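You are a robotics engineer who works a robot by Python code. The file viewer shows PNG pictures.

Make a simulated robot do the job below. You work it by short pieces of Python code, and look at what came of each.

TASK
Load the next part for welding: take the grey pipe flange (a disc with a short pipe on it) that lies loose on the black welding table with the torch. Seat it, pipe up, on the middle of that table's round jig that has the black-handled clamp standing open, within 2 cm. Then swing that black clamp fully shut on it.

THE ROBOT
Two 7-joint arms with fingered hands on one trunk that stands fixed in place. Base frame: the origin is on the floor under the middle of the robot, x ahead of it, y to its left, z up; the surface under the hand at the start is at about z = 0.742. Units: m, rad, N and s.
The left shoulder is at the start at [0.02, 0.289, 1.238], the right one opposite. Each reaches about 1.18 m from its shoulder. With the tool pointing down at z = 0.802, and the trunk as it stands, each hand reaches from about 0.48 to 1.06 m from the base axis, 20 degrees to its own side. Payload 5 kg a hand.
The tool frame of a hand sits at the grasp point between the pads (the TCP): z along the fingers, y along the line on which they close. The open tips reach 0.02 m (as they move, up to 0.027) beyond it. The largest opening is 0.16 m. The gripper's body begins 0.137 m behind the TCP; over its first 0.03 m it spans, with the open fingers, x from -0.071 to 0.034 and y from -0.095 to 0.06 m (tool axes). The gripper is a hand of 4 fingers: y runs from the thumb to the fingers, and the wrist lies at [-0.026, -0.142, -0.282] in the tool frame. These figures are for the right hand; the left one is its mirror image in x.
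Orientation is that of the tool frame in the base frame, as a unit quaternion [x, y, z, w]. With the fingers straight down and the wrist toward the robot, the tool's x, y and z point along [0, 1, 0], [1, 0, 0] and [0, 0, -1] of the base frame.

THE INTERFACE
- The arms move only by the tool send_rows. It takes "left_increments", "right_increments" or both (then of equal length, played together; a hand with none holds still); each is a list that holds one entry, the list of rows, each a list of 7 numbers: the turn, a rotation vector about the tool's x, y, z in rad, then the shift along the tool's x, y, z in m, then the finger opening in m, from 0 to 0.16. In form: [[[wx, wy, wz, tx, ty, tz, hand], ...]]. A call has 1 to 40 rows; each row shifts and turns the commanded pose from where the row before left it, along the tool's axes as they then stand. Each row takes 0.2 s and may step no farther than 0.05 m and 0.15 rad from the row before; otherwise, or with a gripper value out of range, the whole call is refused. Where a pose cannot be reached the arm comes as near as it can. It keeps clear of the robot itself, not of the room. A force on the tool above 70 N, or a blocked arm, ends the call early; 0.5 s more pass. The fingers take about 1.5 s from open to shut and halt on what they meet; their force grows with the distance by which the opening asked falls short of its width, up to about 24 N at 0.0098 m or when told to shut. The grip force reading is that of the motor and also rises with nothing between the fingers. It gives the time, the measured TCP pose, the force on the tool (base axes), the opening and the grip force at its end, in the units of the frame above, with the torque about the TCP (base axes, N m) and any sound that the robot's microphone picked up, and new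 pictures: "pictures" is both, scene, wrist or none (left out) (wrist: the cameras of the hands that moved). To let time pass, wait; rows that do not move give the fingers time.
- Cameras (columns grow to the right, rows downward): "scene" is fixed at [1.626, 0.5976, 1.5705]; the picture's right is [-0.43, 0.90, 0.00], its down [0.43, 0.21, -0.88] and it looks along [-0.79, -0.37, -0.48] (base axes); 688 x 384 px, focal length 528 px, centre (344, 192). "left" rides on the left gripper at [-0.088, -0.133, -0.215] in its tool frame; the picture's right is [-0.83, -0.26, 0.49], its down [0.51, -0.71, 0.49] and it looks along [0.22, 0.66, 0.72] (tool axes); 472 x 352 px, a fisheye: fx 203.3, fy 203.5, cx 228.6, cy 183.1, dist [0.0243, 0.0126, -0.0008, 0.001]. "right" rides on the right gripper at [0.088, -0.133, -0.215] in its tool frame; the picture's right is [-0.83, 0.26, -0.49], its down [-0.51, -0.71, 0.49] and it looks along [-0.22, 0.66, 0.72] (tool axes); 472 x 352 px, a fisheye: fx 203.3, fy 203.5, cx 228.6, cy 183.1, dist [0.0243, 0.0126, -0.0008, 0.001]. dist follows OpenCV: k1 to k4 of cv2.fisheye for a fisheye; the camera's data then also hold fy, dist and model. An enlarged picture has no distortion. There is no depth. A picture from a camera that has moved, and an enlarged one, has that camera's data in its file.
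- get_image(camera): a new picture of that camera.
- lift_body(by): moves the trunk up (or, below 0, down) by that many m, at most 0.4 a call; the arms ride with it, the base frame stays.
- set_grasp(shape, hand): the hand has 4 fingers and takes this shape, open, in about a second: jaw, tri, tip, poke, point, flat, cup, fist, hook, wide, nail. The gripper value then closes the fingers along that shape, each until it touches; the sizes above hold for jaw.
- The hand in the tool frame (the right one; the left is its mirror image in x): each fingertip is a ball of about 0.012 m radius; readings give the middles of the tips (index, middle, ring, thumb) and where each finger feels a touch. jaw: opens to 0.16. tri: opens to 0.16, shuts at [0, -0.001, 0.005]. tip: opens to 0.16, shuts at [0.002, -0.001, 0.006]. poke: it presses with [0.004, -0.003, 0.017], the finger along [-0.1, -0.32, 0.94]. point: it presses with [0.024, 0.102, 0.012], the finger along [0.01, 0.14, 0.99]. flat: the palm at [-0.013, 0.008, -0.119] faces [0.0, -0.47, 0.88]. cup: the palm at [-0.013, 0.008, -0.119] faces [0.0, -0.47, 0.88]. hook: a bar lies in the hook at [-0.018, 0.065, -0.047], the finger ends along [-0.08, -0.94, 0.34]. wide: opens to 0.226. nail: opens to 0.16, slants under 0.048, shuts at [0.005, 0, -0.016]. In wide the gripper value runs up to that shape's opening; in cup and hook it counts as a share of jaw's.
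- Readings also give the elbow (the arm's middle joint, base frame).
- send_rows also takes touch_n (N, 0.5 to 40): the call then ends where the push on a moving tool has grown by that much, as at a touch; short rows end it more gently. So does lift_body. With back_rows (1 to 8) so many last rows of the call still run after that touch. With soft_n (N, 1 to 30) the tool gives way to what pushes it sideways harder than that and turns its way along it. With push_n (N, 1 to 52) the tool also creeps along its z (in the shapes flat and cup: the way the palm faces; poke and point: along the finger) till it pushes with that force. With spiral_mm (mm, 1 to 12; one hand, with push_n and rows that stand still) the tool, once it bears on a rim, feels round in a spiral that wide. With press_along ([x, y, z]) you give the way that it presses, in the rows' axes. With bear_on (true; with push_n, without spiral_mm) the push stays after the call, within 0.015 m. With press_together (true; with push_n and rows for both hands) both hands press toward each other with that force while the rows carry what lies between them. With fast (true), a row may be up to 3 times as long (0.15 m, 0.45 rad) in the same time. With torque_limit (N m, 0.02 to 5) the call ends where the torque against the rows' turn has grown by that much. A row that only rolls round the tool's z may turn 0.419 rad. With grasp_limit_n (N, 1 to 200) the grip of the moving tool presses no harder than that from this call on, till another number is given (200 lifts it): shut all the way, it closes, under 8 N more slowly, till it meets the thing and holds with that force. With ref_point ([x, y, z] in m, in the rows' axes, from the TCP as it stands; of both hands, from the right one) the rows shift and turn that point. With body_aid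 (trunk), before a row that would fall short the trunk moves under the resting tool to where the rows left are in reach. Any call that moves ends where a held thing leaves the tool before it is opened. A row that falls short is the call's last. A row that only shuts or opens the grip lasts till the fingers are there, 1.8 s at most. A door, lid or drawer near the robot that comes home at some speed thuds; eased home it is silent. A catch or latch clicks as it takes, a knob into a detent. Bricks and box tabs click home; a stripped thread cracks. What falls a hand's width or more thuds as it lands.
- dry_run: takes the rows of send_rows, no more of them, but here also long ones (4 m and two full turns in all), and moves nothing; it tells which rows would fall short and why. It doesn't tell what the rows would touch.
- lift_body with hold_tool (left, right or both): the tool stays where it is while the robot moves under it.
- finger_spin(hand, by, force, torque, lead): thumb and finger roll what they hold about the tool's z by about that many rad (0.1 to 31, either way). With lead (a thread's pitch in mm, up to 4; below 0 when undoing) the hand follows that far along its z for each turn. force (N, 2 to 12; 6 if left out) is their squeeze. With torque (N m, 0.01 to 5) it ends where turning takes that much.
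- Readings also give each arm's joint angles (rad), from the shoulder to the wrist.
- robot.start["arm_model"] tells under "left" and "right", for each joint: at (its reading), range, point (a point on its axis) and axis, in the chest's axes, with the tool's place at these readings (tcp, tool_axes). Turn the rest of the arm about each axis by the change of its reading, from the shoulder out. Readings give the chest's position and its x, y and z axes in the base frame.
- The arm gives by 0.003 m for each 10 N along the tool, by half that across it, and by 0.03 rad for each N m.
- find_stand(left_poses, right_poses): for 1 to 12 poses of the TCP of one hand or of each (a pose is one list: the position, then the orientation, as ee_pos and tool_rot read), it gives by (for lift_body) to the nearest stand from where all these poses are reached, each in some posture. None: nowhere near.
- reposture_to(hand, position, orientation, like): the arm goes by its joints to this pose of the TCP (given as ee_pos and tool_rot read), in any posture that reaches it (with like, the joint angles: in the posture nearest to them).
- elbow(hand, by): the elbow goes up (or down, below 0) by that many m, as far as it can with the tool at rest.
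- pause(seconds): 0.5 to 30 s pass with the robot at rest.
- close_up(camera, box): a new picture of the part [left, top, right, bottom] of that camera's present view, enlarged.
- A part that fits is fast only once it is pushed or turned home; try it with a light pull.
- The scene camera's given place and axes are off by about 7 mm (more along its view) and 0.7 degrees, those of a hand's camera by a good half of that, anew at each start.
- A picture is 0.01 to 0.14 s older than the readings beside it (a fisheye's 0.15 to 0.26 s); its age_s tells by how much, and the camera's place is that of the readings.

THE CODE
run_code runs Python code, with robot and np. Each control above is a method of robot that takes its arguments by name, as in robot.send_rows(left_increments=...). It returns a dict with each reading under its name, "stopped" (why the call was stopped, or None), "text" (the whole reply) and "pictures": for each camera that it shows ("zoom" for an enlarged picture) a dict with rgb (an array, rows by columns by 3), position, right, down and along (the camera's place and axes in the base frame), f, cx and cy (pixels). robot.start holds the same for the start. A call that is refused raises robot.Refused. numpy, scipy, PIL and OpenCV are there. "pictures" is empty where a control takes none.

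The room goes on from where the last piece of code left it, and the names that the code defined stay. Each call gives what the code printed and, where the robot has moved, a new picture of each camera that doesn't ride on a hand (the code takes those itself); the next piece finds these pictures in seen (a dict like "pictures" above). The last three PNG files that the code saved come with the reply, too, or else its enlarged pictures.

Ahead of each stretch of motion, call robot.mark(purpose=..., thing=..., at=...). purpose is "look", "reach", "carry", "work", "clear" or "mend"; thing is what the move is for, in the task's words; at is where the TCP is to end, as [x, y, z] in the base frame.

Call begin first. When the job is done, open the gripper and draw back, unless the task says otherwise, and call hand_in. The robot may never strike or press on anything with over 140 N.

Request:
begin()

```text
The code runs in /workdir/runs/start0.
clock: 0.0
left_ee_pos: [0.735, 0.2413, 1.1056]
left_tool_rot: [0.707, 0.708, 0.0, -0.001]
left_ft_force: [0.6, -0.3, -0.3]
left_wrist_torque: [0.01, 0.0, 0.0]
left_opening: 0.1597
left_finger_force: 0.0
left_shape: jaw
left_fingertips: [[-0.0105, 0.0903, 0.0053], [0.0189, 0.0917, 0.0058], [0.049, 0.0936, 0.0002], [0.0008, -0.0933, 0.0026]]
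left_joint angles: [2.702, -0.031, 0.019, 1.815, -0.014, -0.234, 0.051]
left_elbow: [0.2413, 0.2733, 1.6269]
right_ee_pos: [0.5726, -0.3013, 1.0877]
right_tool_rot: [0.707, 0.707, -0.001, 0.0]
right_ft_force: [0.3, -0.2, -0.9]
right_wrist_torque: [0.04, 0.04, 0.01]
right_opening: 0.1596
right_finger_force: 0.1
right_shape: jaw
right_fingertips: [[0.011, 0.0908, 0.005], [-0.0192, 0.0921, 0.0062], [-0.0477, 0.0936, 0.0007], [0.0, -0.0929, 0.0032]]
right_joint angles: [2.962, 0.07, -0.066, 2.271, 0.04, -0.037, -0.138]
right_elbow: [0.1358, -0.324, 1.6725]
trunk travel left (down, up): [-0.24, 0.45]
chest position: [0.0082, -0.0003, 1.2376]
chest axes: [[1.0, 0.0, -0.0064], [0.0, 1.0, 0.0004], [0.0064, -0.0004, 1.0]]
at 0 s; pictures: scene
```

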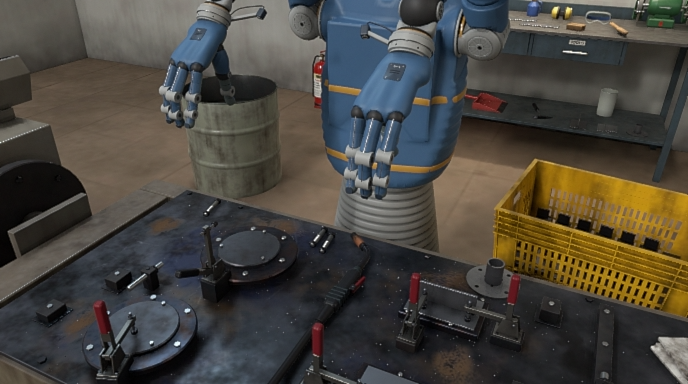

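```python
print(robot.start.keys())
s=robot.start['pictures']['scene']
print({k:v for k,v in s.items() if k!='rgb'})
from PIL import Image
z1=robot.close_up(camera='scene',box=[160,200,320,310])
z2=robot.close_up(camera='scene',box=[440,240,550,320])
Image.fromarray(z1['pictures']['zoom']['rgb']).save('z1.png')
Image.fromarray(z2['pictures']['zoom']['rgb']).save('z2.png')
print({k:v for k,v in z1['pictures']['zoom'].items() if k!='rgb'}, z1['pictures']['zoom']['rgb'].shape)
print(z1['text'])
print(robot.start['arm_model'])
```

```text
dict_keys(['stopped', 'text', 'clock', 'left_ee_pos', 'left_tool_rot', 'left_ft_force', 'left_wrist_torque', 'left_opening', 'left_finger_force', 'left_shape', 'left_fingertips', 'left_joint angles', 'left_elbow', 'right_ee_pos', 'right_tool_rot', 'right_ft_force', 'right_wrist_torque', 'right_opening', 'right_finger_force', 'right_shape', 'right_fingertips', 'right_joint angles', 'right_elbow', 'trunk travel left (down, up)', 'chest position', 'chest axes', 'pictures', 'arm_model'])
{'position': array([1.626 , 0.5976, 1.5705]), 'right': array([-0.4271,  0.9042,  0.    ]), 'down': array([ 0.4343,  0.2051, -0.8771]), 'along': array([-0.7931, -0.3746, -0.4803]), 'f': 527.5, 'cx': 344.0, 'cy': 192.0, 'age_s': 0.025}
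{'position': array([1.626 , 0.5976, 1.5705]), 'right': array([-0.4271,  0.9042,  0.    ]), 'down': array([ 0.4343,  0.2051, -0.8771]), 'along': array([-0.7931, -0.3746, -0.4803]), 'f': 1841.5, 'cx': 707.1, 'cy': -27.9, 'age_s': 0.025} (384, 688, 3)
3.49 times; it has an f, cx and cy of its own
{'left': {'at': [2.70125, -0.03176, 0.0199, 1.81584, -0.01326, -0.23405, 0.05027], 'range': [[-1.15192, 2.96706], [-0.40143, 2.56563], [-2.56563, 2.56563], [0.03491, 2.51327], [-2.86234, 2.86234], [-2.00713, 2.00713], [-3.00197, 3.00197]], 'point': [[0.012, 0.2087, 0.0009], [0.012, 0.2896, 0.0009], [0.0684, 0.2854, 0.1226], [0.2314, 0.2749, 0.3919], [0.3559, 0.2721, 0.3358], [0.5742, 0.2688, 0.1594], [0.6078, 0.2687, 0.1159]], 'axis': [[0.0, -1.0, 0.0004], [-0.9073, 0.0002, 0.4205], [-0.4202, 0.0313, -0.9069], [0.0314, 0.9993, 0.02], [-0.7778, 0.0119, 0.6284], [-0.0397, -0.9988, -0.0303], [-0.6111, 0.0003, 0.7915]], 'slides': [False, False, False, False, False, False, False], 'tcp': [0.7199, 0.2422, -0.1209], 'tool_axes': [[0.0, 1.0, -0.0004], [0.9999, 0.0001, 0.0117], [0.0117, -0.0004, -0.9999]]}, 'right': {'at': [2.96182, 0.07034, -0.06597, 2.27102, 0.04084, -0.03752, -0.13718], 'range': [[-1.15192, 2.96706], [-0.40143, 2.56563], [-2.56563, 2.56563], [0.03491, 2.51327], [-2.86234, 2.86234], [-2.00713, 2.00713], [-3.00197, 3.00197]], 'point': [[0.012, -0.2077, 0.0011], [0.012, -0.2886, 0.0011], [0.0351, -0.2979, 0.133], [0.1229, -0.3221, 0.4344], [0.234, -0.3261, 0.355], [0.4137, -0.3276, 0.1394], [0.4473, -0.3276, 0.0959]], 'axis': [[0.0, -1.0, 0.0004], [0.985, -0.0001, -0.1724], [0.172, -0.0699, 0.9826], [0.077, 0.9954, 0.0573], [0.6402, -0.0053, -0.7682], [-0.1081, -0.9906, -0.0833], [0.6112, -0.0002, -0.7915]], 'slides': [False, False, False, False, False, False, False], 'tcp':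 [0.5594, -0.3012, -0.1409], 'tool_axes': [[-0.0001, 1.0, -0.0003], [0.9999, 0.0001, 0.0118], [0.0118, -0.0003, -0.9999]]}}
at 0 s; pictures: z1.png, z2.png
```

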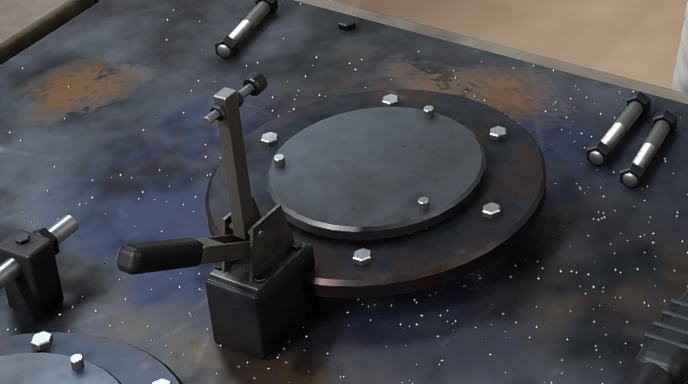

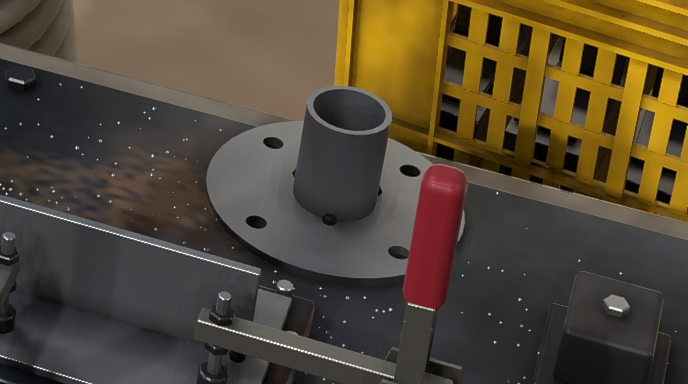

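```python
L0=robot.get_image(camera='left');R0=robot.get_image(camera='right')
for n,r in(('left',L0),('right',R0)):
    p=r['pictures'][n]
    print({k:v for k,v in p.items() if k!='rgb'})
    Image.fromarray(p['rgb']).resize((944,704),Image.LANCZOS).save(n+'0.png')
Image.fromarray(s['rgb']).resize((1376,768),Image.LANCZOS).save('s0.png')
```

```text
{'position': array([0.6028, 0.152 , 1.3232]), 'right': array([-0.2586, -0.8344, -0.4867]), 'down': array([-0.7096,  0.5059, -0.4903]), 'along': array([ 0.6553,  0.2187, -0.723 ]), 'f': 203.3, 'cx': 228.6, 'cy': 183.1, 'fy': 203.5, 'dist': array([ 0.0243,  0.0126, -0.0008,  0.001 ]), 'model': 'fisheye', 'age_s': 0.204}
{'position': array([ 0.4395, -0.2127,  1.3037]), 'right': array([ 0.2584, -0.8359,  0.4842]), 'down': array([-0.7102, -0.5043, -0.4913]), 'along': array([ 0.6548, -0.217 , -0.724 ]), 'f': 203.3, 'cx': 228.6, 'cy': 183.1, 'fy': 203.5, 'dist': array([ 0.0243,  0.0126, -0.0008,  0.001 ]), 'model': 'fisheye', 'age_s': 0.233}
at 0 s; pictures: left0.png, right0.png, s0.png
```

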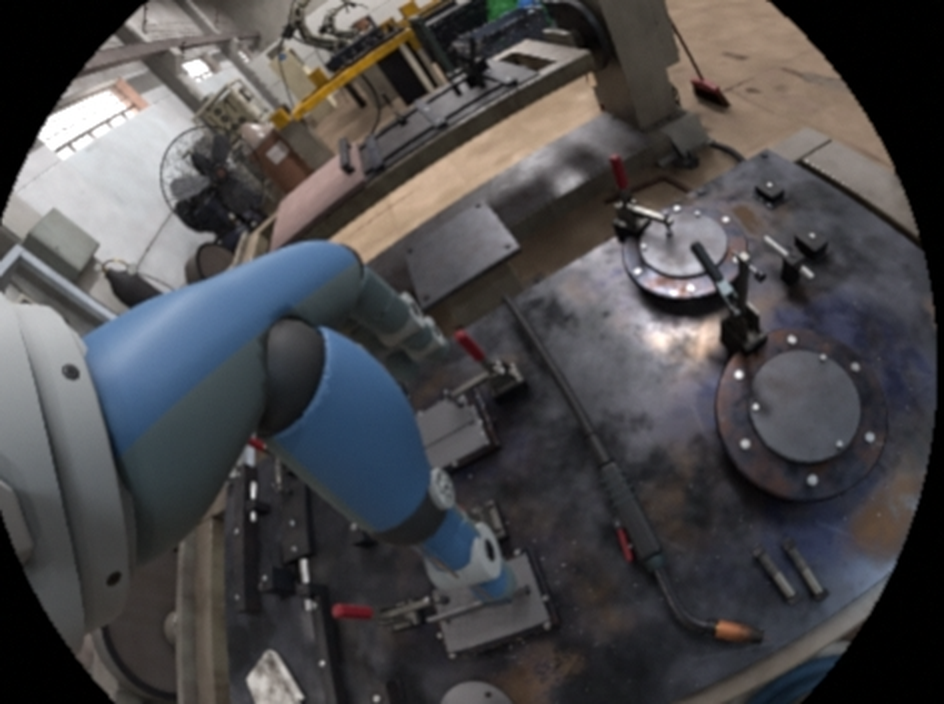

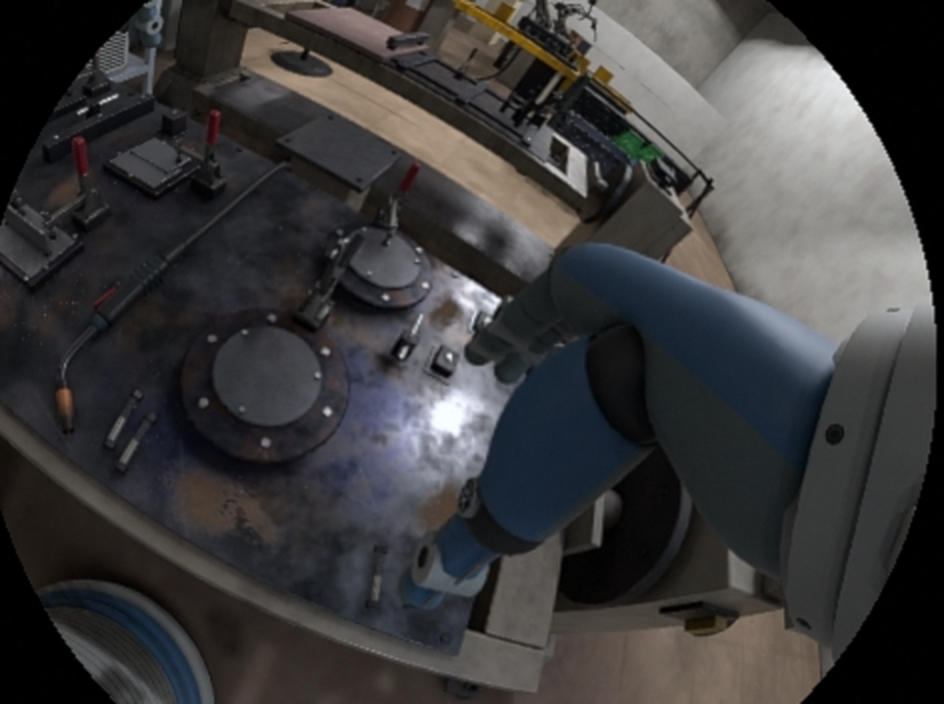

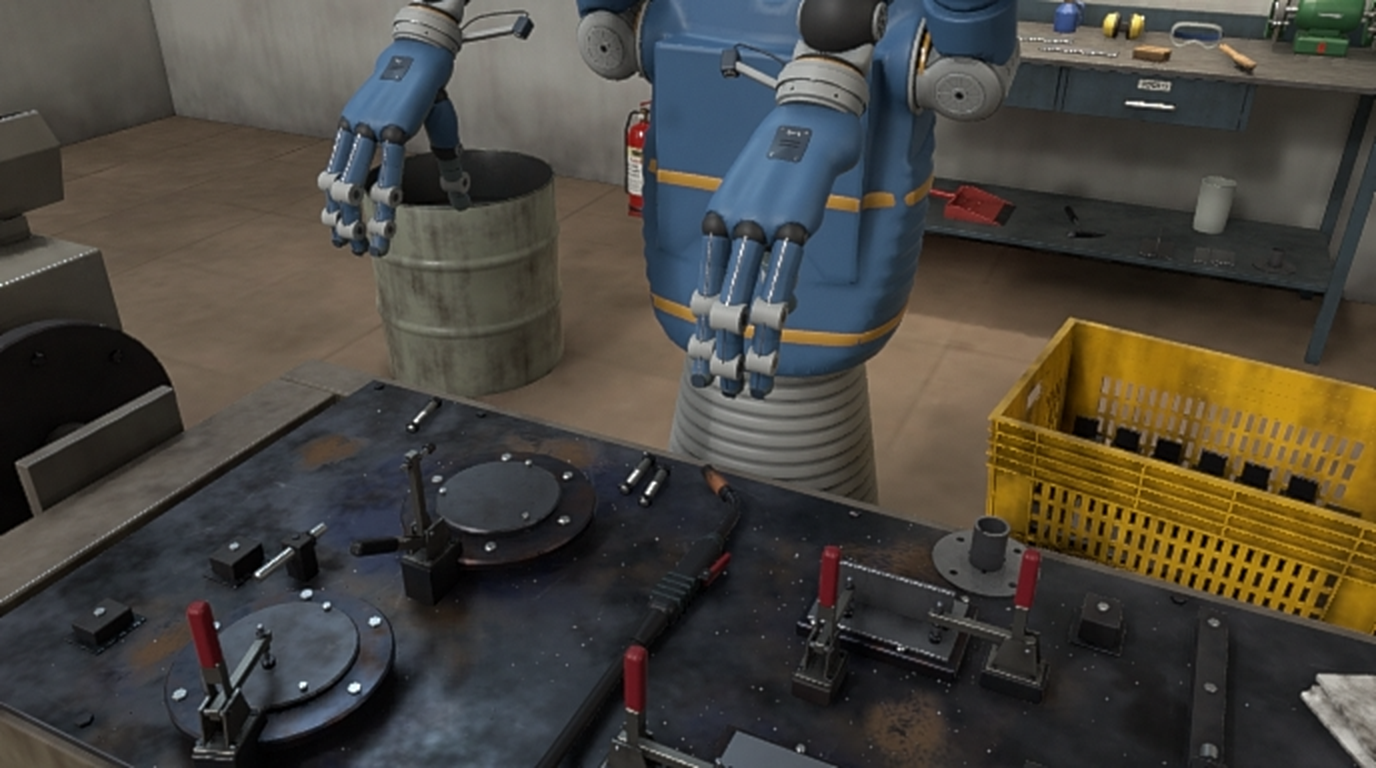

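```python
import cv2
from scipy.spatial.transform import Rotation as Rot
def ray(p,u,v):
    if p.get('model')=='fisheye':
        K=np.array([[p['f'],0,p['cx']],[0,p['fy'],p['cy']],[0,0,1]])
        x,y=cv2.fisheye.undistortPoints(np.array([[[u,v]]],float),K,np.array(p['dist'],float))[0,0]
    else:
        x=(u-p['cx'])/p['f'];y=(v-p['cy'])/p.get('fy',p['f'])
    d=np.array(p['along'])+x*np.array(p['right'])+y*np.array(p['down'])
    return np.array(p['position'],float),d/np.linalg.norm(d)
def proj(p,X):
    X=np.atleast_2d(X)-p['position']
    c=np.stack([X@p['right'],X@p['down'],X@p['along']],1)
    if p.get('model')=='fisheye':
        r=np.hypot(c[:,0],c[:,1]);th=np.arctan2(r,c[:,2]);k=p['dist']
        td=th*(1+k[0]*th**2+k[1]*th**4+k[2]*th**6+k[3]*th**8)
        return np.stack([p['cx']+p['f']*td*c[:,0]/r,p['cy']+p['fy']*td*c[:,1]/r],1)
    return np.stack([p['cx']+p['f']*c[:,0]/c[:,2],p['cy']+p.get('fy',p['f'])*c[:,1]/c[:,2]],1)
def onz(p,u,v,z):
    o,d=ray(p,u,v);return o+d*(z-o[2])/d[2]
def tri(*obs):
    A=np.zeros((3,3));b=np.zeros(3);rs=[]
    for p,u,v in obs:
        o,d=ray(p,u,v);M=np.eye(3)-np.outer(d,d);A+=M;b+=M@o;rs.append((o,d,M))
    X=np.linalg.solve(A,b)
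    return X,[round(float(np.linalg.norm(M@(X-o))),4) for o,d,M in rs]
def cu(cam,box,name,scale=1):
    z=robot.close_up(camera=cam,box=box)['pictures']['zoom']
    im=Image.fromarray(z['rgb'])
    if scale!=1: im=im.resize((int(im.width*scale),int(im.height*scale)),Image.LANCZOS)
    im.save(name+'.png');print(name,z['rgb'].shape,z['f'],z['cx'],z['cy'])
    return z
zL=cu('left',[330,110,460,260],'zL',2)
zR=cu('right',[80,105,200,240],'zR',2)
zS=cu('scene',[165,212,245,310],'zS',2)
```

```text
zL (472, 472, 3) 110.0 235.8 235.8
zR (472, 472, 3) 567.1 538.7 275.9
zS (384, 688, 3) 2067.0 888.7 -78.4
at 0 s; pictures: zL.png, zR.png, zS.png
```

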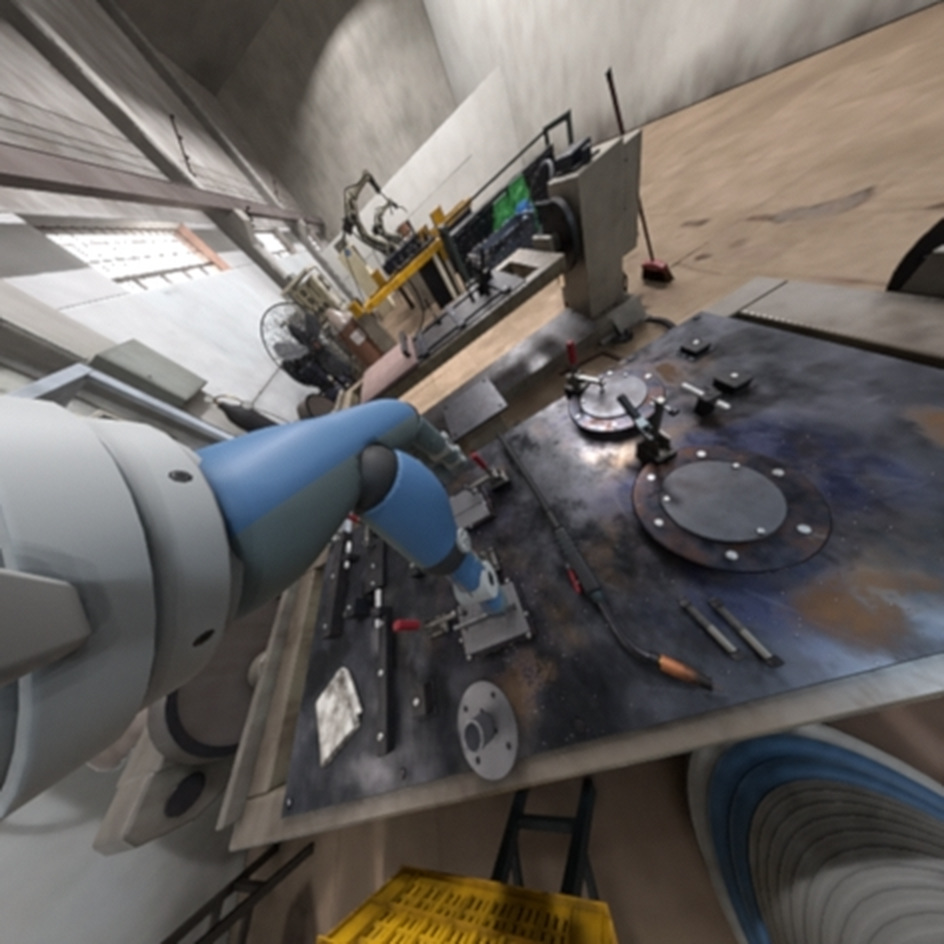

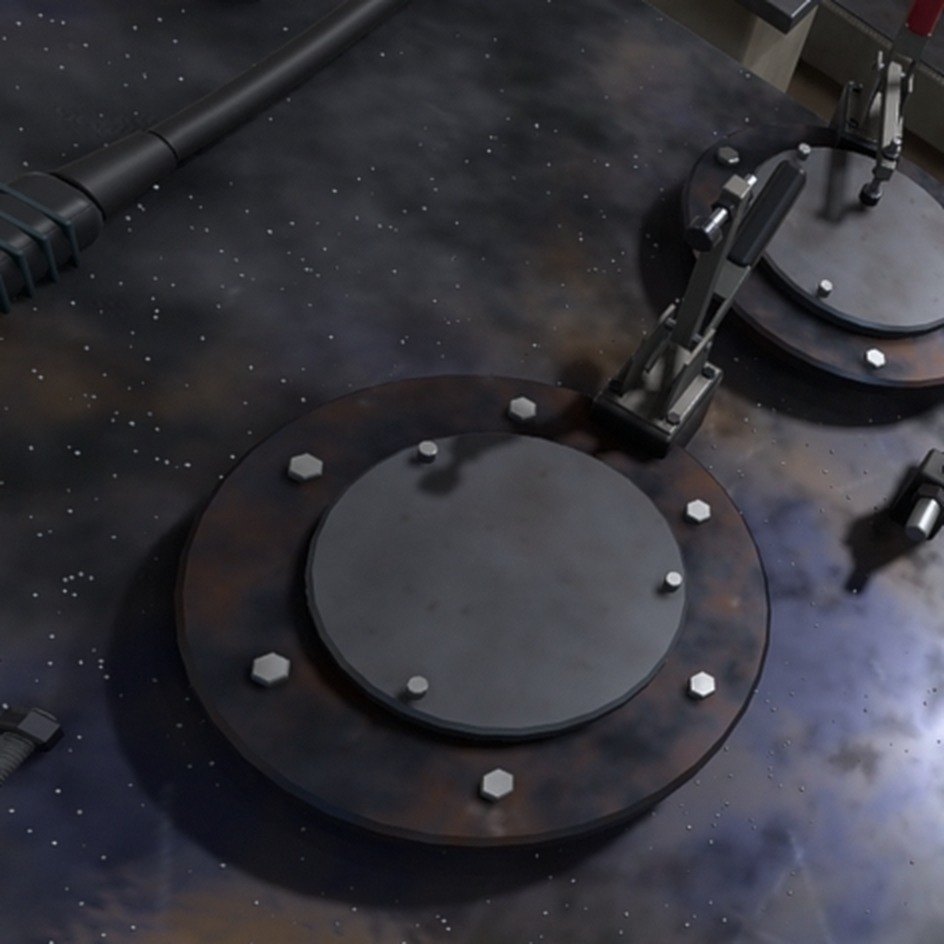

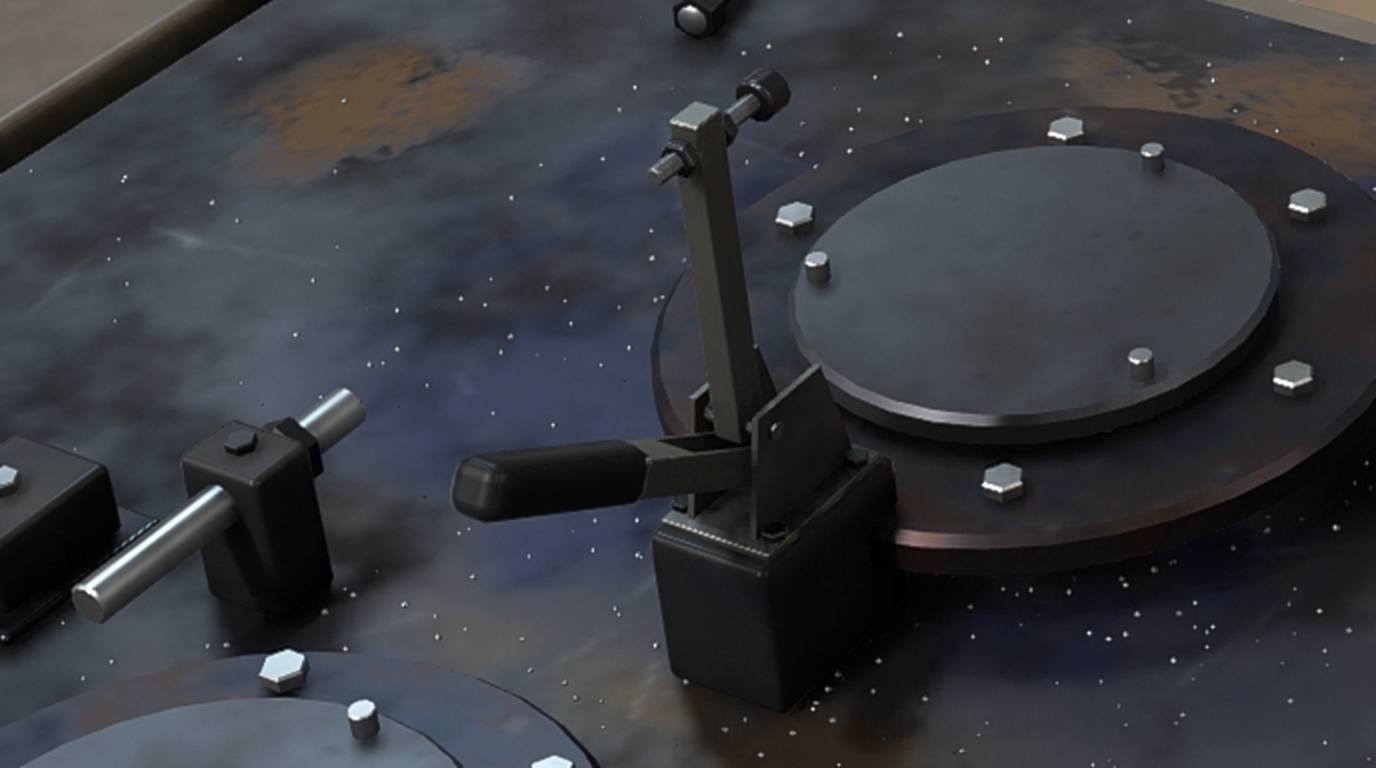

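```python
zL=cu('left',[345,125,425,215],'zL',2)
zLf=cu('left',[215,325,260,351],'zLf',2)
zRc=cu('right',[140,112,195,170],'zRc',2)
for z in (zL,zLf,zRc): print({k:v for k,v in z.items() if k!='rgb'})
```

```text
zL (472, 472, 3) 611.0 -389.9 295.0
zLf (472, 472, 3) 1673.3 141.6 -1334.6
zRc (472, 472, 3) 1467.3 712.3 567.5
{'position': array([0.6028, 0.152 , 1.3232]), 'right': array([-0.2586, -0.8344, -0.4867]), 'down': array([-0.7096,  0.5059, -0.4903]), 'along': array([ 0.6553,  0.2187, -0.723 ]), 'f': 611.0, 'cx': -389.9, 'cy': 295.0, 'age_s': 0.204}
{'position': array([0.6028, 0.152 , 1.3232]), 'right': array([-0.2586, -0.8344, -0.4867]), 'down': array([-0.7096,  0.5059, -0.4903]), 'along': array([ 0.6553,  0.2187, -0.723 ]), 'f': 1673.3, 'cx': 141.6, 'cy': -1334.6, 'age_s': 0.204}
{'position': array([ 0.4395, -0.2127,  1.3037]), 'right': array([ 0.2584, -0.8359,  0.4842]), 'down': array([-0.7102, -0.5043, -0.4913]), 'along': array([ 0.6548, -0.217 , -0.724 ]), 'f': 1467.3, 'cx': 712.3, 'cy': 567.5, 'age_s': 0.233}
at 0 s; pictures: zL.png, zLf.png, zRc.png
```

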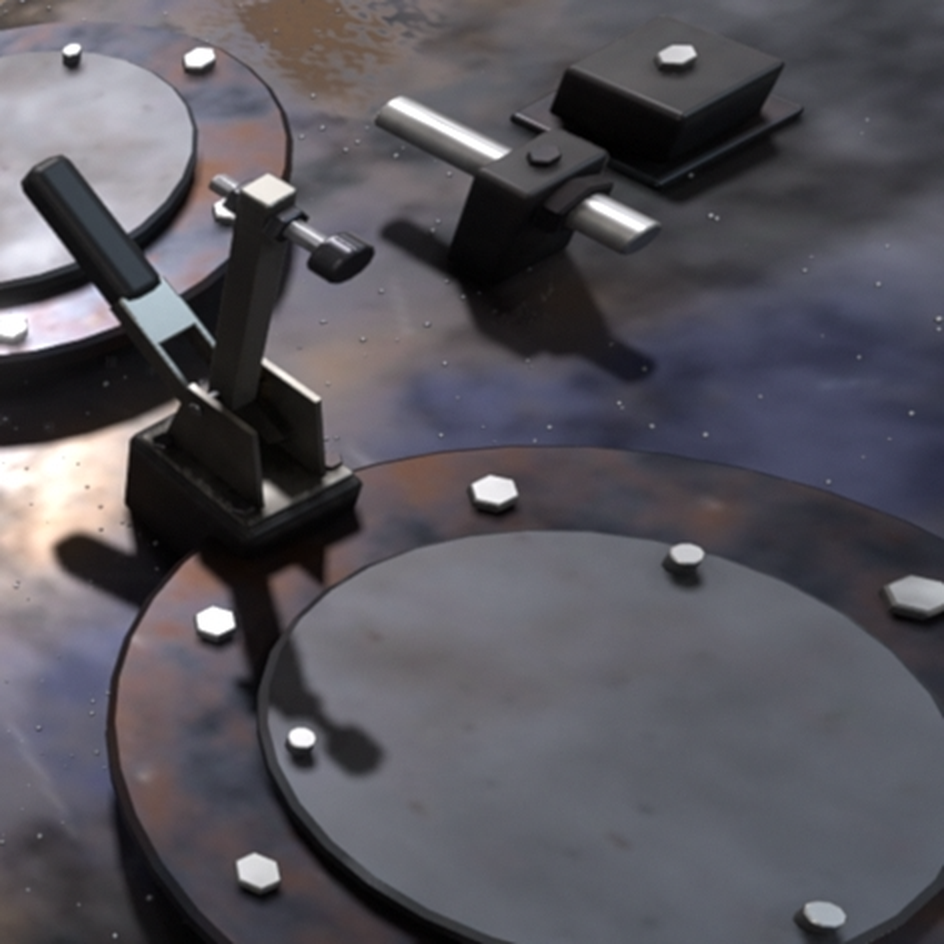

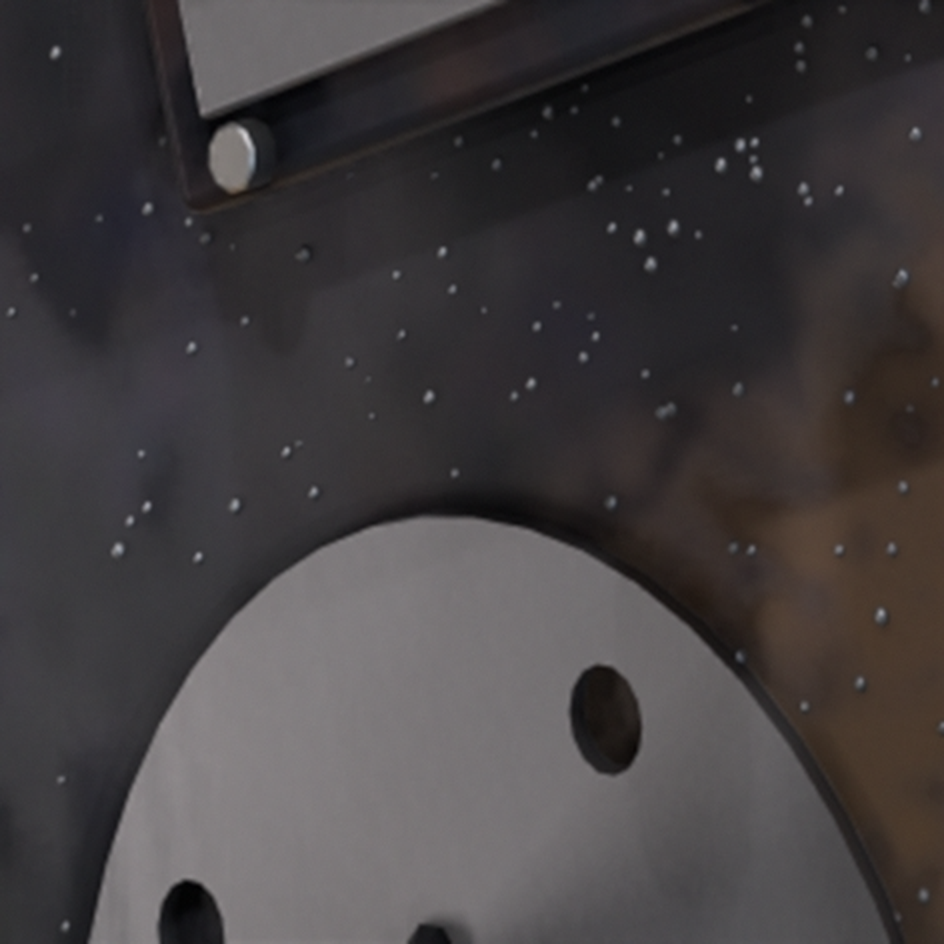

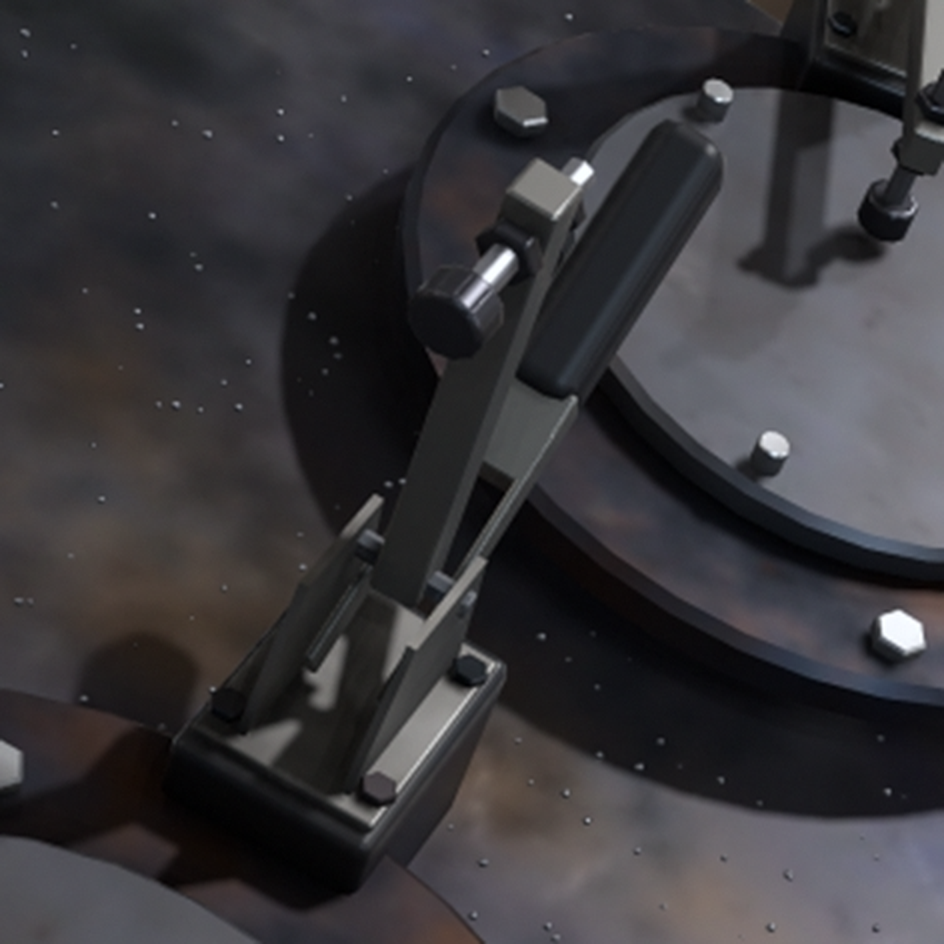

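```python
def T(name,*obs):
    X,r=tri(*[(p,u/2,v/2) for p,u,v in obs]);print(name,X.round(4),r);return X
pts={
'A':[(zR,427,450),(zS,1140,356),(zL,300,739)],
'B':[(zR,673,579),(zS,817,260),(zL,686,554)],
'C':[(zR,417,685),(zS,1152,150),(zL,824,914)],
'H1':[(zR,522,407),(zS,1003,476),(zL,215,621)],
'H2':[(zR,305,465),(zS,1293,372),(zL,258,871)],
'H3':[(zR,698,509),(zL,494,490)],
'H4':[(zR,702,683),(zS,795,212),(zL,916,594)],
'H5':[(zR,497,783),(zS,1066,126)],
'H6':[(zR,270,668),(zS,1308,200)],
'armtop':[(zS,694,115),(zL,268,190),(zRc,543,188)],
'hend':[(zS,472,488),(zL,45,172),(zRc,692,145)],
'piv':[(zS,776,430),(zL,196,407)],
'pad':[(zS,770,90),(zL,350,258),(zRc,445,320)],
}
P={k:T(k,*v) for k,v in pts.items()}
for k in 'ABC': T(k+' LR',pts[k][0],pts[k][2])
zLf=cu('left',[200,310,290,352],'zLf',2)
zSf=cu('scene',[460,250,525,305],'zSf',2)
```

```text
A [ 0.7452 -0.0462  0.7965] [0.0043, 0.004, 0.0052]
B [ 0.7462 -0.1711  0.7982] [0.0041, 0.0041, 0.0051]
C [ 0.6426 -0.109   0.797 ] [0.004, 0.0048, 0.0052]
H1 [ 0.8012 -0.0608  0.7837] [0.0039, 0.0036, 0.0048]
H2 [ 0.7158 -0.0089  0.7828] [0.0038, 0.0043, 0.0048]
H3 [ 0.8038 -0.164   0.7771] [0.0027, 0.0027]
H4 [ 0.7108 -0.2086  0.7847] [0.0041, 0.0041, 0.005]
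H5 [ 0.6214 -0.1578  0.7828] [0.003, 0.003]
H6 [ 0.6237 -0.0576  0.7809] [0.0032, 0.0032]
armtop [ 0.86   -0.1081  0.937 ] [0.0028, 0.0043, 0.0039]
hend [ 0.9641 -0.1089  0.8772] [0.0017, 0.003, 0.0028]
piv [ 0.8623 -0.0913  0.8357] [0.0023, 0.0023]
pad [ 0.8283 -0.1082  0.9279] [0.0036, 0.0052, 0.0041]
A LR [ 0.7499 -0.0479  0.7882] [0.0031, 0.0031]
B LR [ 0.751  -0.1747  0.7904] [0.0029, 0.0029]
C LR [ 0.6459 -0.112   0.7896] [0.0029, 0.0029]
zLf (472, 472, 3) 815.5 146.9 -500.3
zSf (384, 688, 3) 3683.0 -692.8 -404.9
at 0 s; pictures: zLf.png, zSf.png
```

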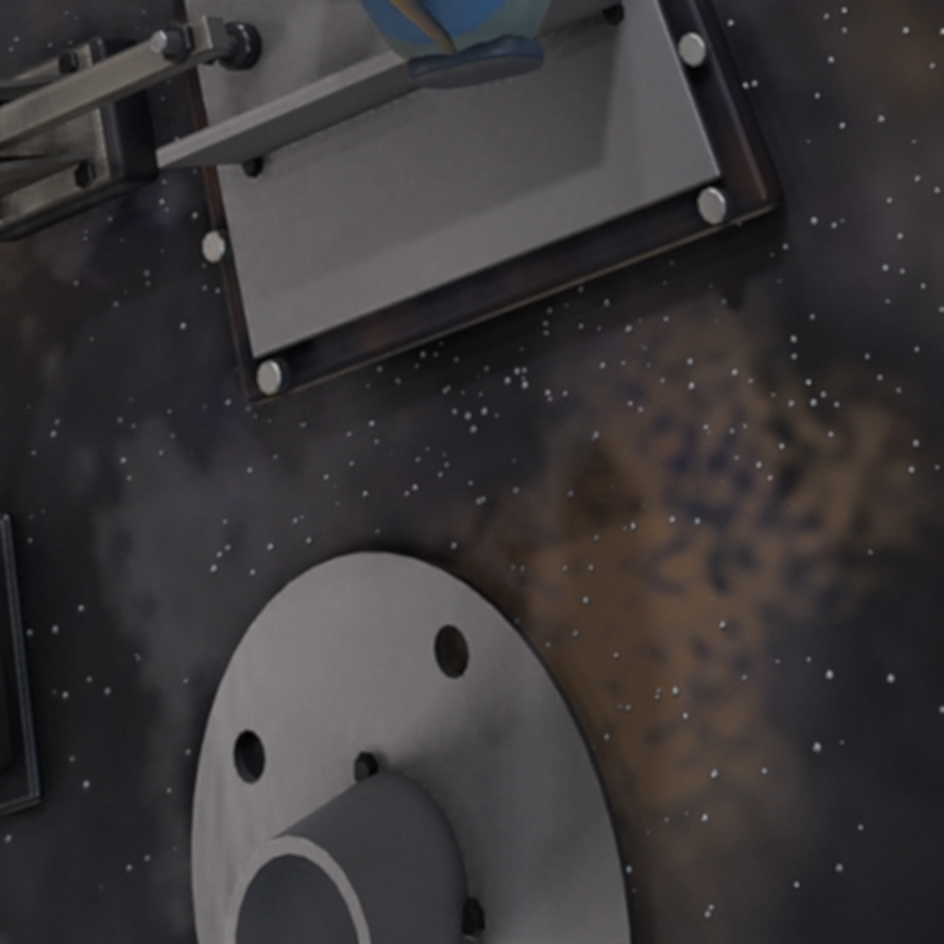

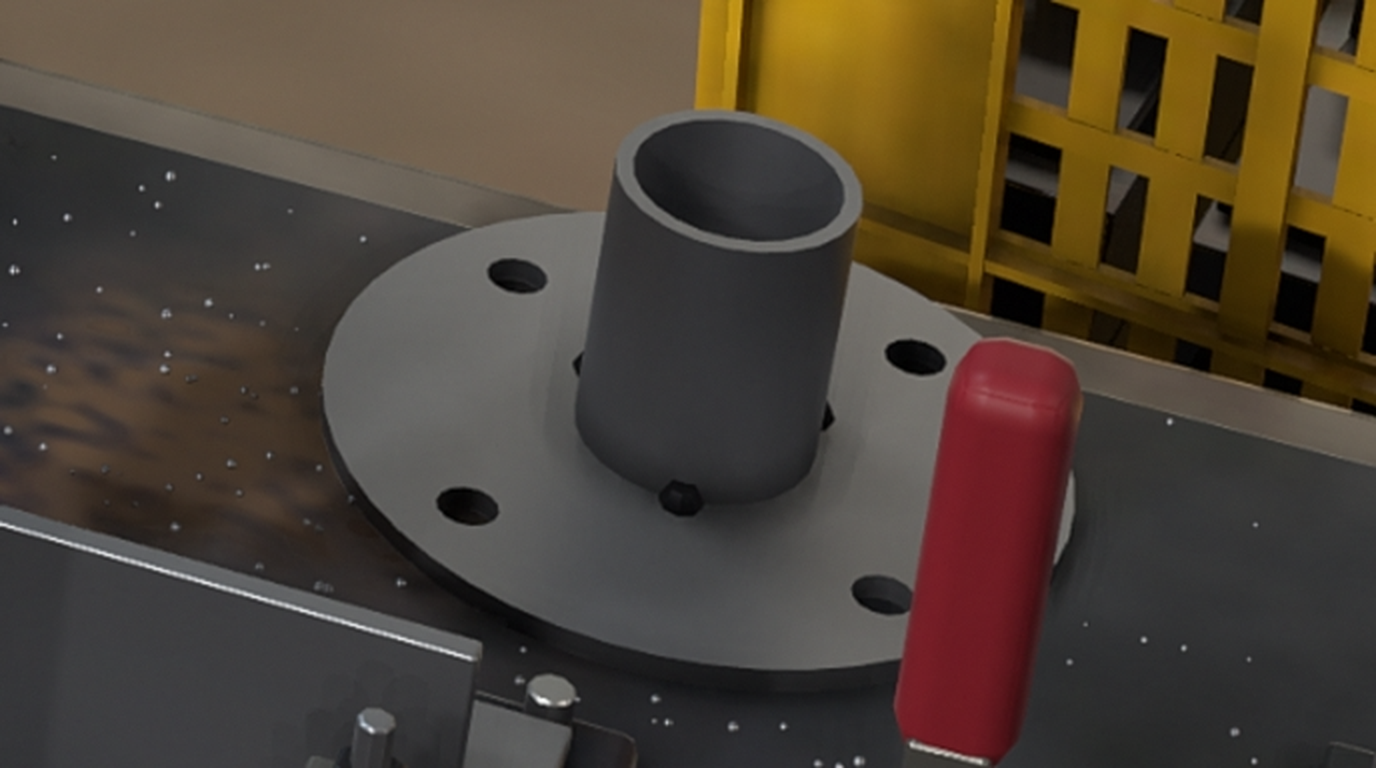

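```python
fp={'h1':[(zSf,467,506),(zLf,451,650)],'h2':[(zSf,883,594),(zLf,249,756)],'tack':[(zSf,681,497),(zLf,366,765)],'pinJ':[(zSf,551,690),(zLf,270,377)]}
for k,v in fp.items(): P[k]=T(k,*v)
def circ(X):
    X=np.array(X)[:,:2];A=np.c_[2*X,np.ones(len(X))];s=np.linalg.lstsq(A,(X**2).sum(1),rcond=None)[0]
    r=np.sqrt(s[2]+s[0]**2+s[1]**2);return s[:2].round(4),round(r,4),round(np.std(np.linalg.norm(X-s[:2],axis=1)),5)
print('pins',circ([P[k] for k in 'ABC']),'hex',circ([P['H%d'%i] for i in (1,2,4,5,6)]))
for z in (0.745,0.75,0.755):
    print(z,'disc',circ([onz(zSf,u/2,v/2,z) for u,v in [(323,385),(345,315),(420,248),(560,213),(400,520),(520,612),(700,664),(820,668),(1074,500),(930,303)]]),
      'holes',circ([onz(zSf,u/2,v/2,z) for u,v in [(467,506),(883,594),(517,275),(915,356)]]),
      'L',circ([onz(zLf,u/2,v/2,z) for u,v in [(370,552),(280,592),(222,680),(193,830),(198,930),(460,582),(540,660),(600,790),(628,920)]]))
for z in (0.80,0.805,0.81,0.815,0.82):
    print(z,'top',circ([onz(zSf,u/2,v/2,z) for u,v in [(615,165),(650,123),(720,111),(800,128),(862,195),(830,240),(760,252),(670,227)]]),
    circ([onz(zLf,u/2,v/2,z) for u,v in [(285,836),(250,860),(225,925),(330,855),(360,900),(371,940)]]))
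zSh1=cu('scene',[330,90,410,205],'zSh1',2)
zSh2=cu('scene',[150,50,245,135],'zSh2',2)
```

```text
h1 [0.5613 0.4522 0.7442] [0.0028, 0.0028]
h2 [0.5539 0.523  0.7438] [0.0026, 0.0026]
tack [0.5449 0.4857 0.7455] [0.0032, 0.0032]
pinJ [0.6311 0.4795 0.7659] [0.0028, 0.0028]
pins (array([ 0.7131, -0.1089]), np.float64(0.0705), np.float64(0.0)) hex (array([ 0.7109, -0.1087]), np.float64(0.101), np.float64(0.00099))
0.745 disc (array([0.521 , 0.4862]), np.float64(0.0648), np.float64(0.0007)) holes (array([0.5209, 0.4861]), np.float64(0.0501), np.float64(4e-05)) L (array([0.5238, 0.4803]), np.float64(0.0649), np.float64(0.0002))
0.75 disc (array([0.5277, 0.4869]), np.float64(0.0644), np.float64(0.00069)) holes (array([0.5276, 0.4868]), np.float64(0.0498), np.float64(4e-05)) L (array([0.5245, 0.4775]), np.float64(0.0643), np.float64(0.0002))
0.755 disc (array([0.5344, 0.4876]), np.float64(0.064), np.float64(0.00069)) holes (array([0.5343, 0.4875]), np.float64(0.0495), np.float64(4e-05)) L (array([0.5252, 0.4746]), np.float64(0.0637), np.float64(0.0002))
0.8 top (array([0.5208, 0.4866]), np.float64(0.0208), np.float64(0.00026)) (array([0.5231, 0.4805]), np.float64(0.0212), np.float64(0.00017))
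0.805 top (array([0.528 , 0.4873]), np.float64(0.0206), np.float64(0.00026)) (array([0.5238, 0.4773]), np.float64(0.021), np.float64(0.00017))
0.81 top (array([0.5352, 0.488 ]), np.float64(0.0205), np.float64(0.00026)) (array([0.5246, 0.4742]), np.float64(0.0208), np.float64(0.00017))
0.815 top (array([0.5424, 0.4888]), np.float64(0.0204), np.float64(0.00026)) (array([0.5254, 0.4711]), np.float64(0.0206), np.float64(0.00017))
0.82 top (array([0.5495, 0.4895]), np.float64(0.0202), np.float64(0.00025)) (array([0.5261, 0.4679]), np.float64(0.0204), np.float64(0.00017))
zSh1 (384, 688, 3) 1761.4 257.2 340.6
zSh2 (384, 688, 3) 2383.1 1005.8 641.5
at 0 s; pictures: zSh1.png, zSh2.png
```

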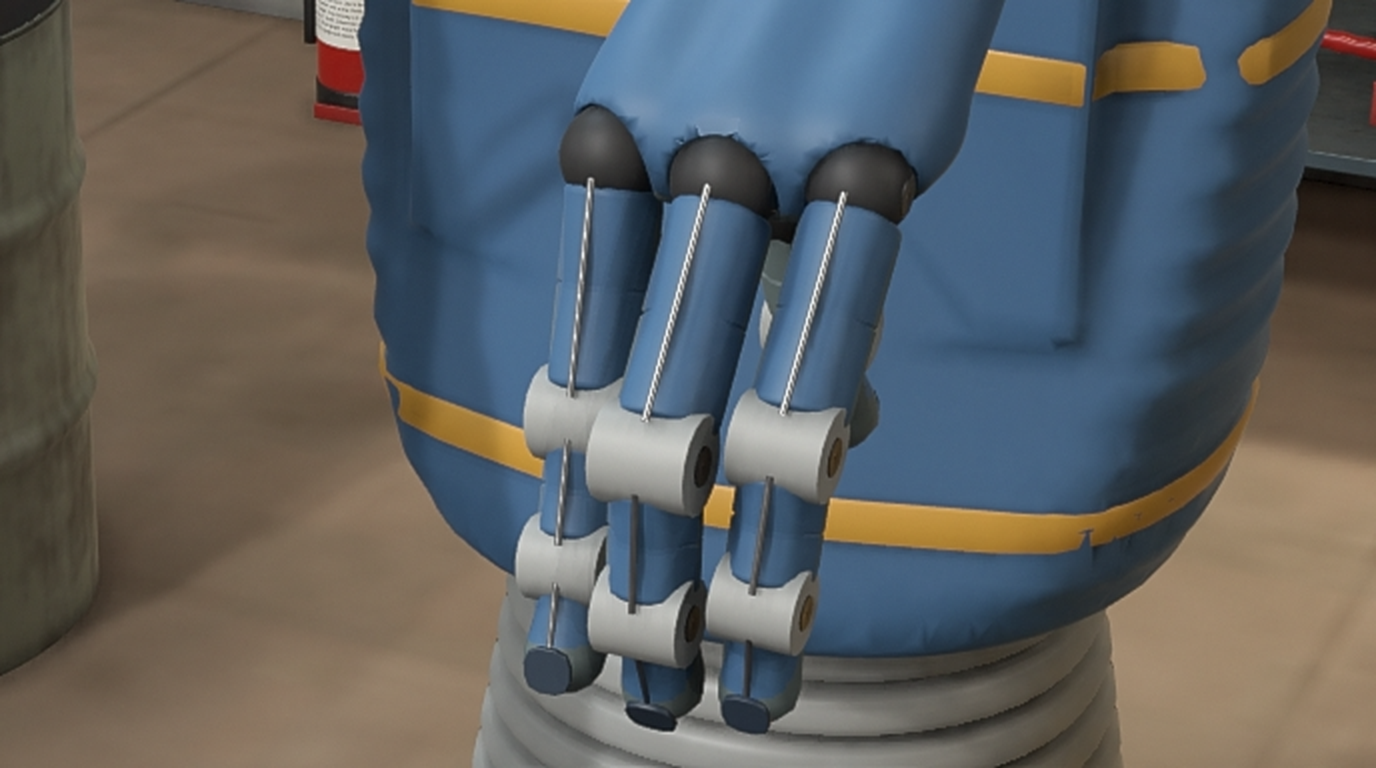

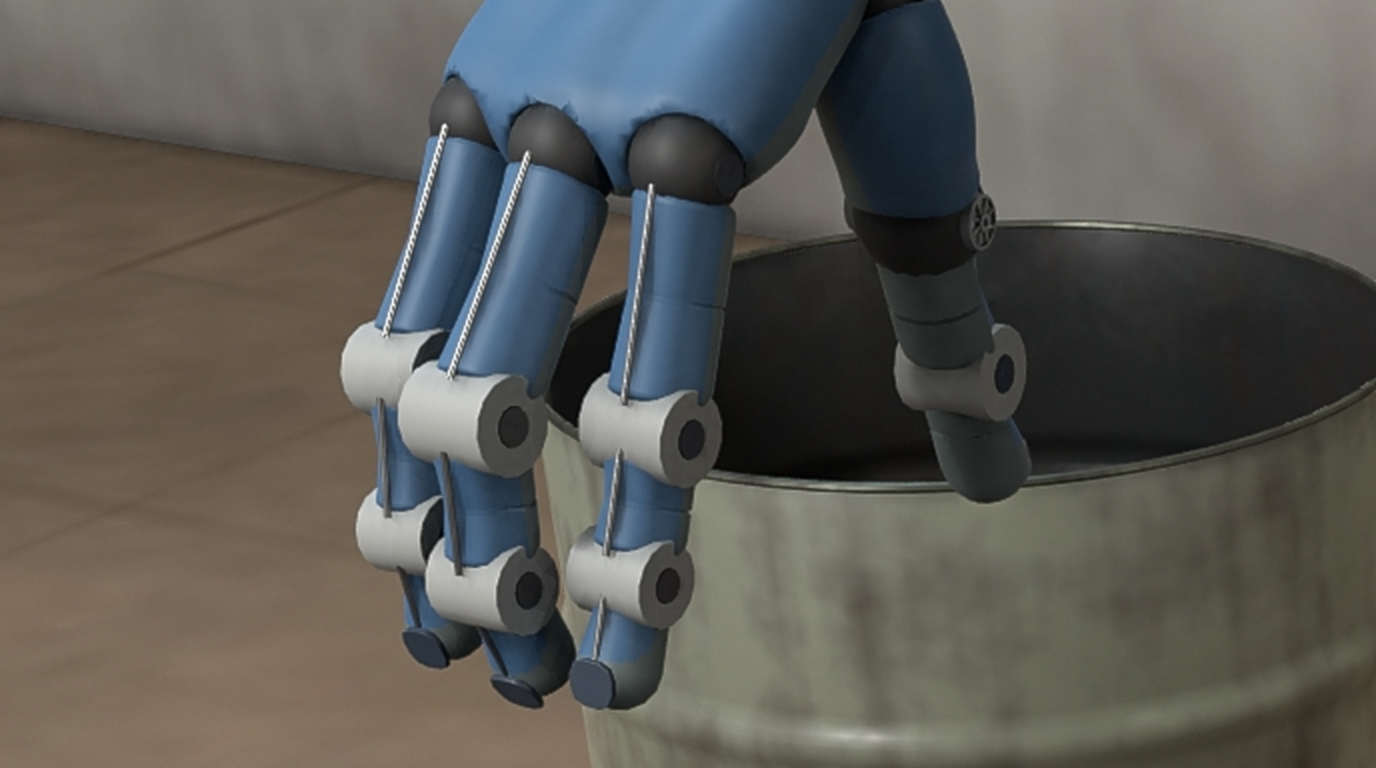

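```python
from PIL import ImageDraw
st=robot.start
def pose(r,h): return np.array(r[h+'_ee_pos'],float),Rot.from_quat(r[h+'_tool_rot']).as_matrix()
def tips(r,h):
    p,R=pose(r,h);return p+np.array(r[h+'_fingertips'])@R.T
def overlay(z,Xs,name,scale=2,rad=None):
    im=Image.fromarray(z['rgb']);im=im.resize((int(im.width*scale),int(im.height*scale)),Image.LANCZOS);d=ImageDraw.Draw(im)
    for X in np.atleast_2d(Xs):
        u,v=proj(z,X)[0]*scale
        rr=2 if rad is None else rad*z['f']*scale/((X-z['position'])@z['along'])
        d.ellipse([u-rr,v-rr,u+rr,v+rr],outline=(255,255,0))
    im.save(name+'.png')
overlay(zSh1,tips(st,'left'),'o1',rad=0.012);overlay(zSh2,tips(st,'right'),'o2',rad=0.012)
print(proj(zSh1,tips(st,'left'))*2,proj(zSh2,tips(st,'right'))*2)
```

```text
[[551.23275333 644.47694268]
 [644.55121941 669.11977862]
 [742.46183273 676.31377256]
 [820.26847598 401.14785009]] [[608.2785498  666.11430242]
 [520.60894309 654.70478622]
 [434.78657962 622.36223643]
 [970.21168399 457.98401245]]
at 0 s; pictures: o1.png, o2.png
```

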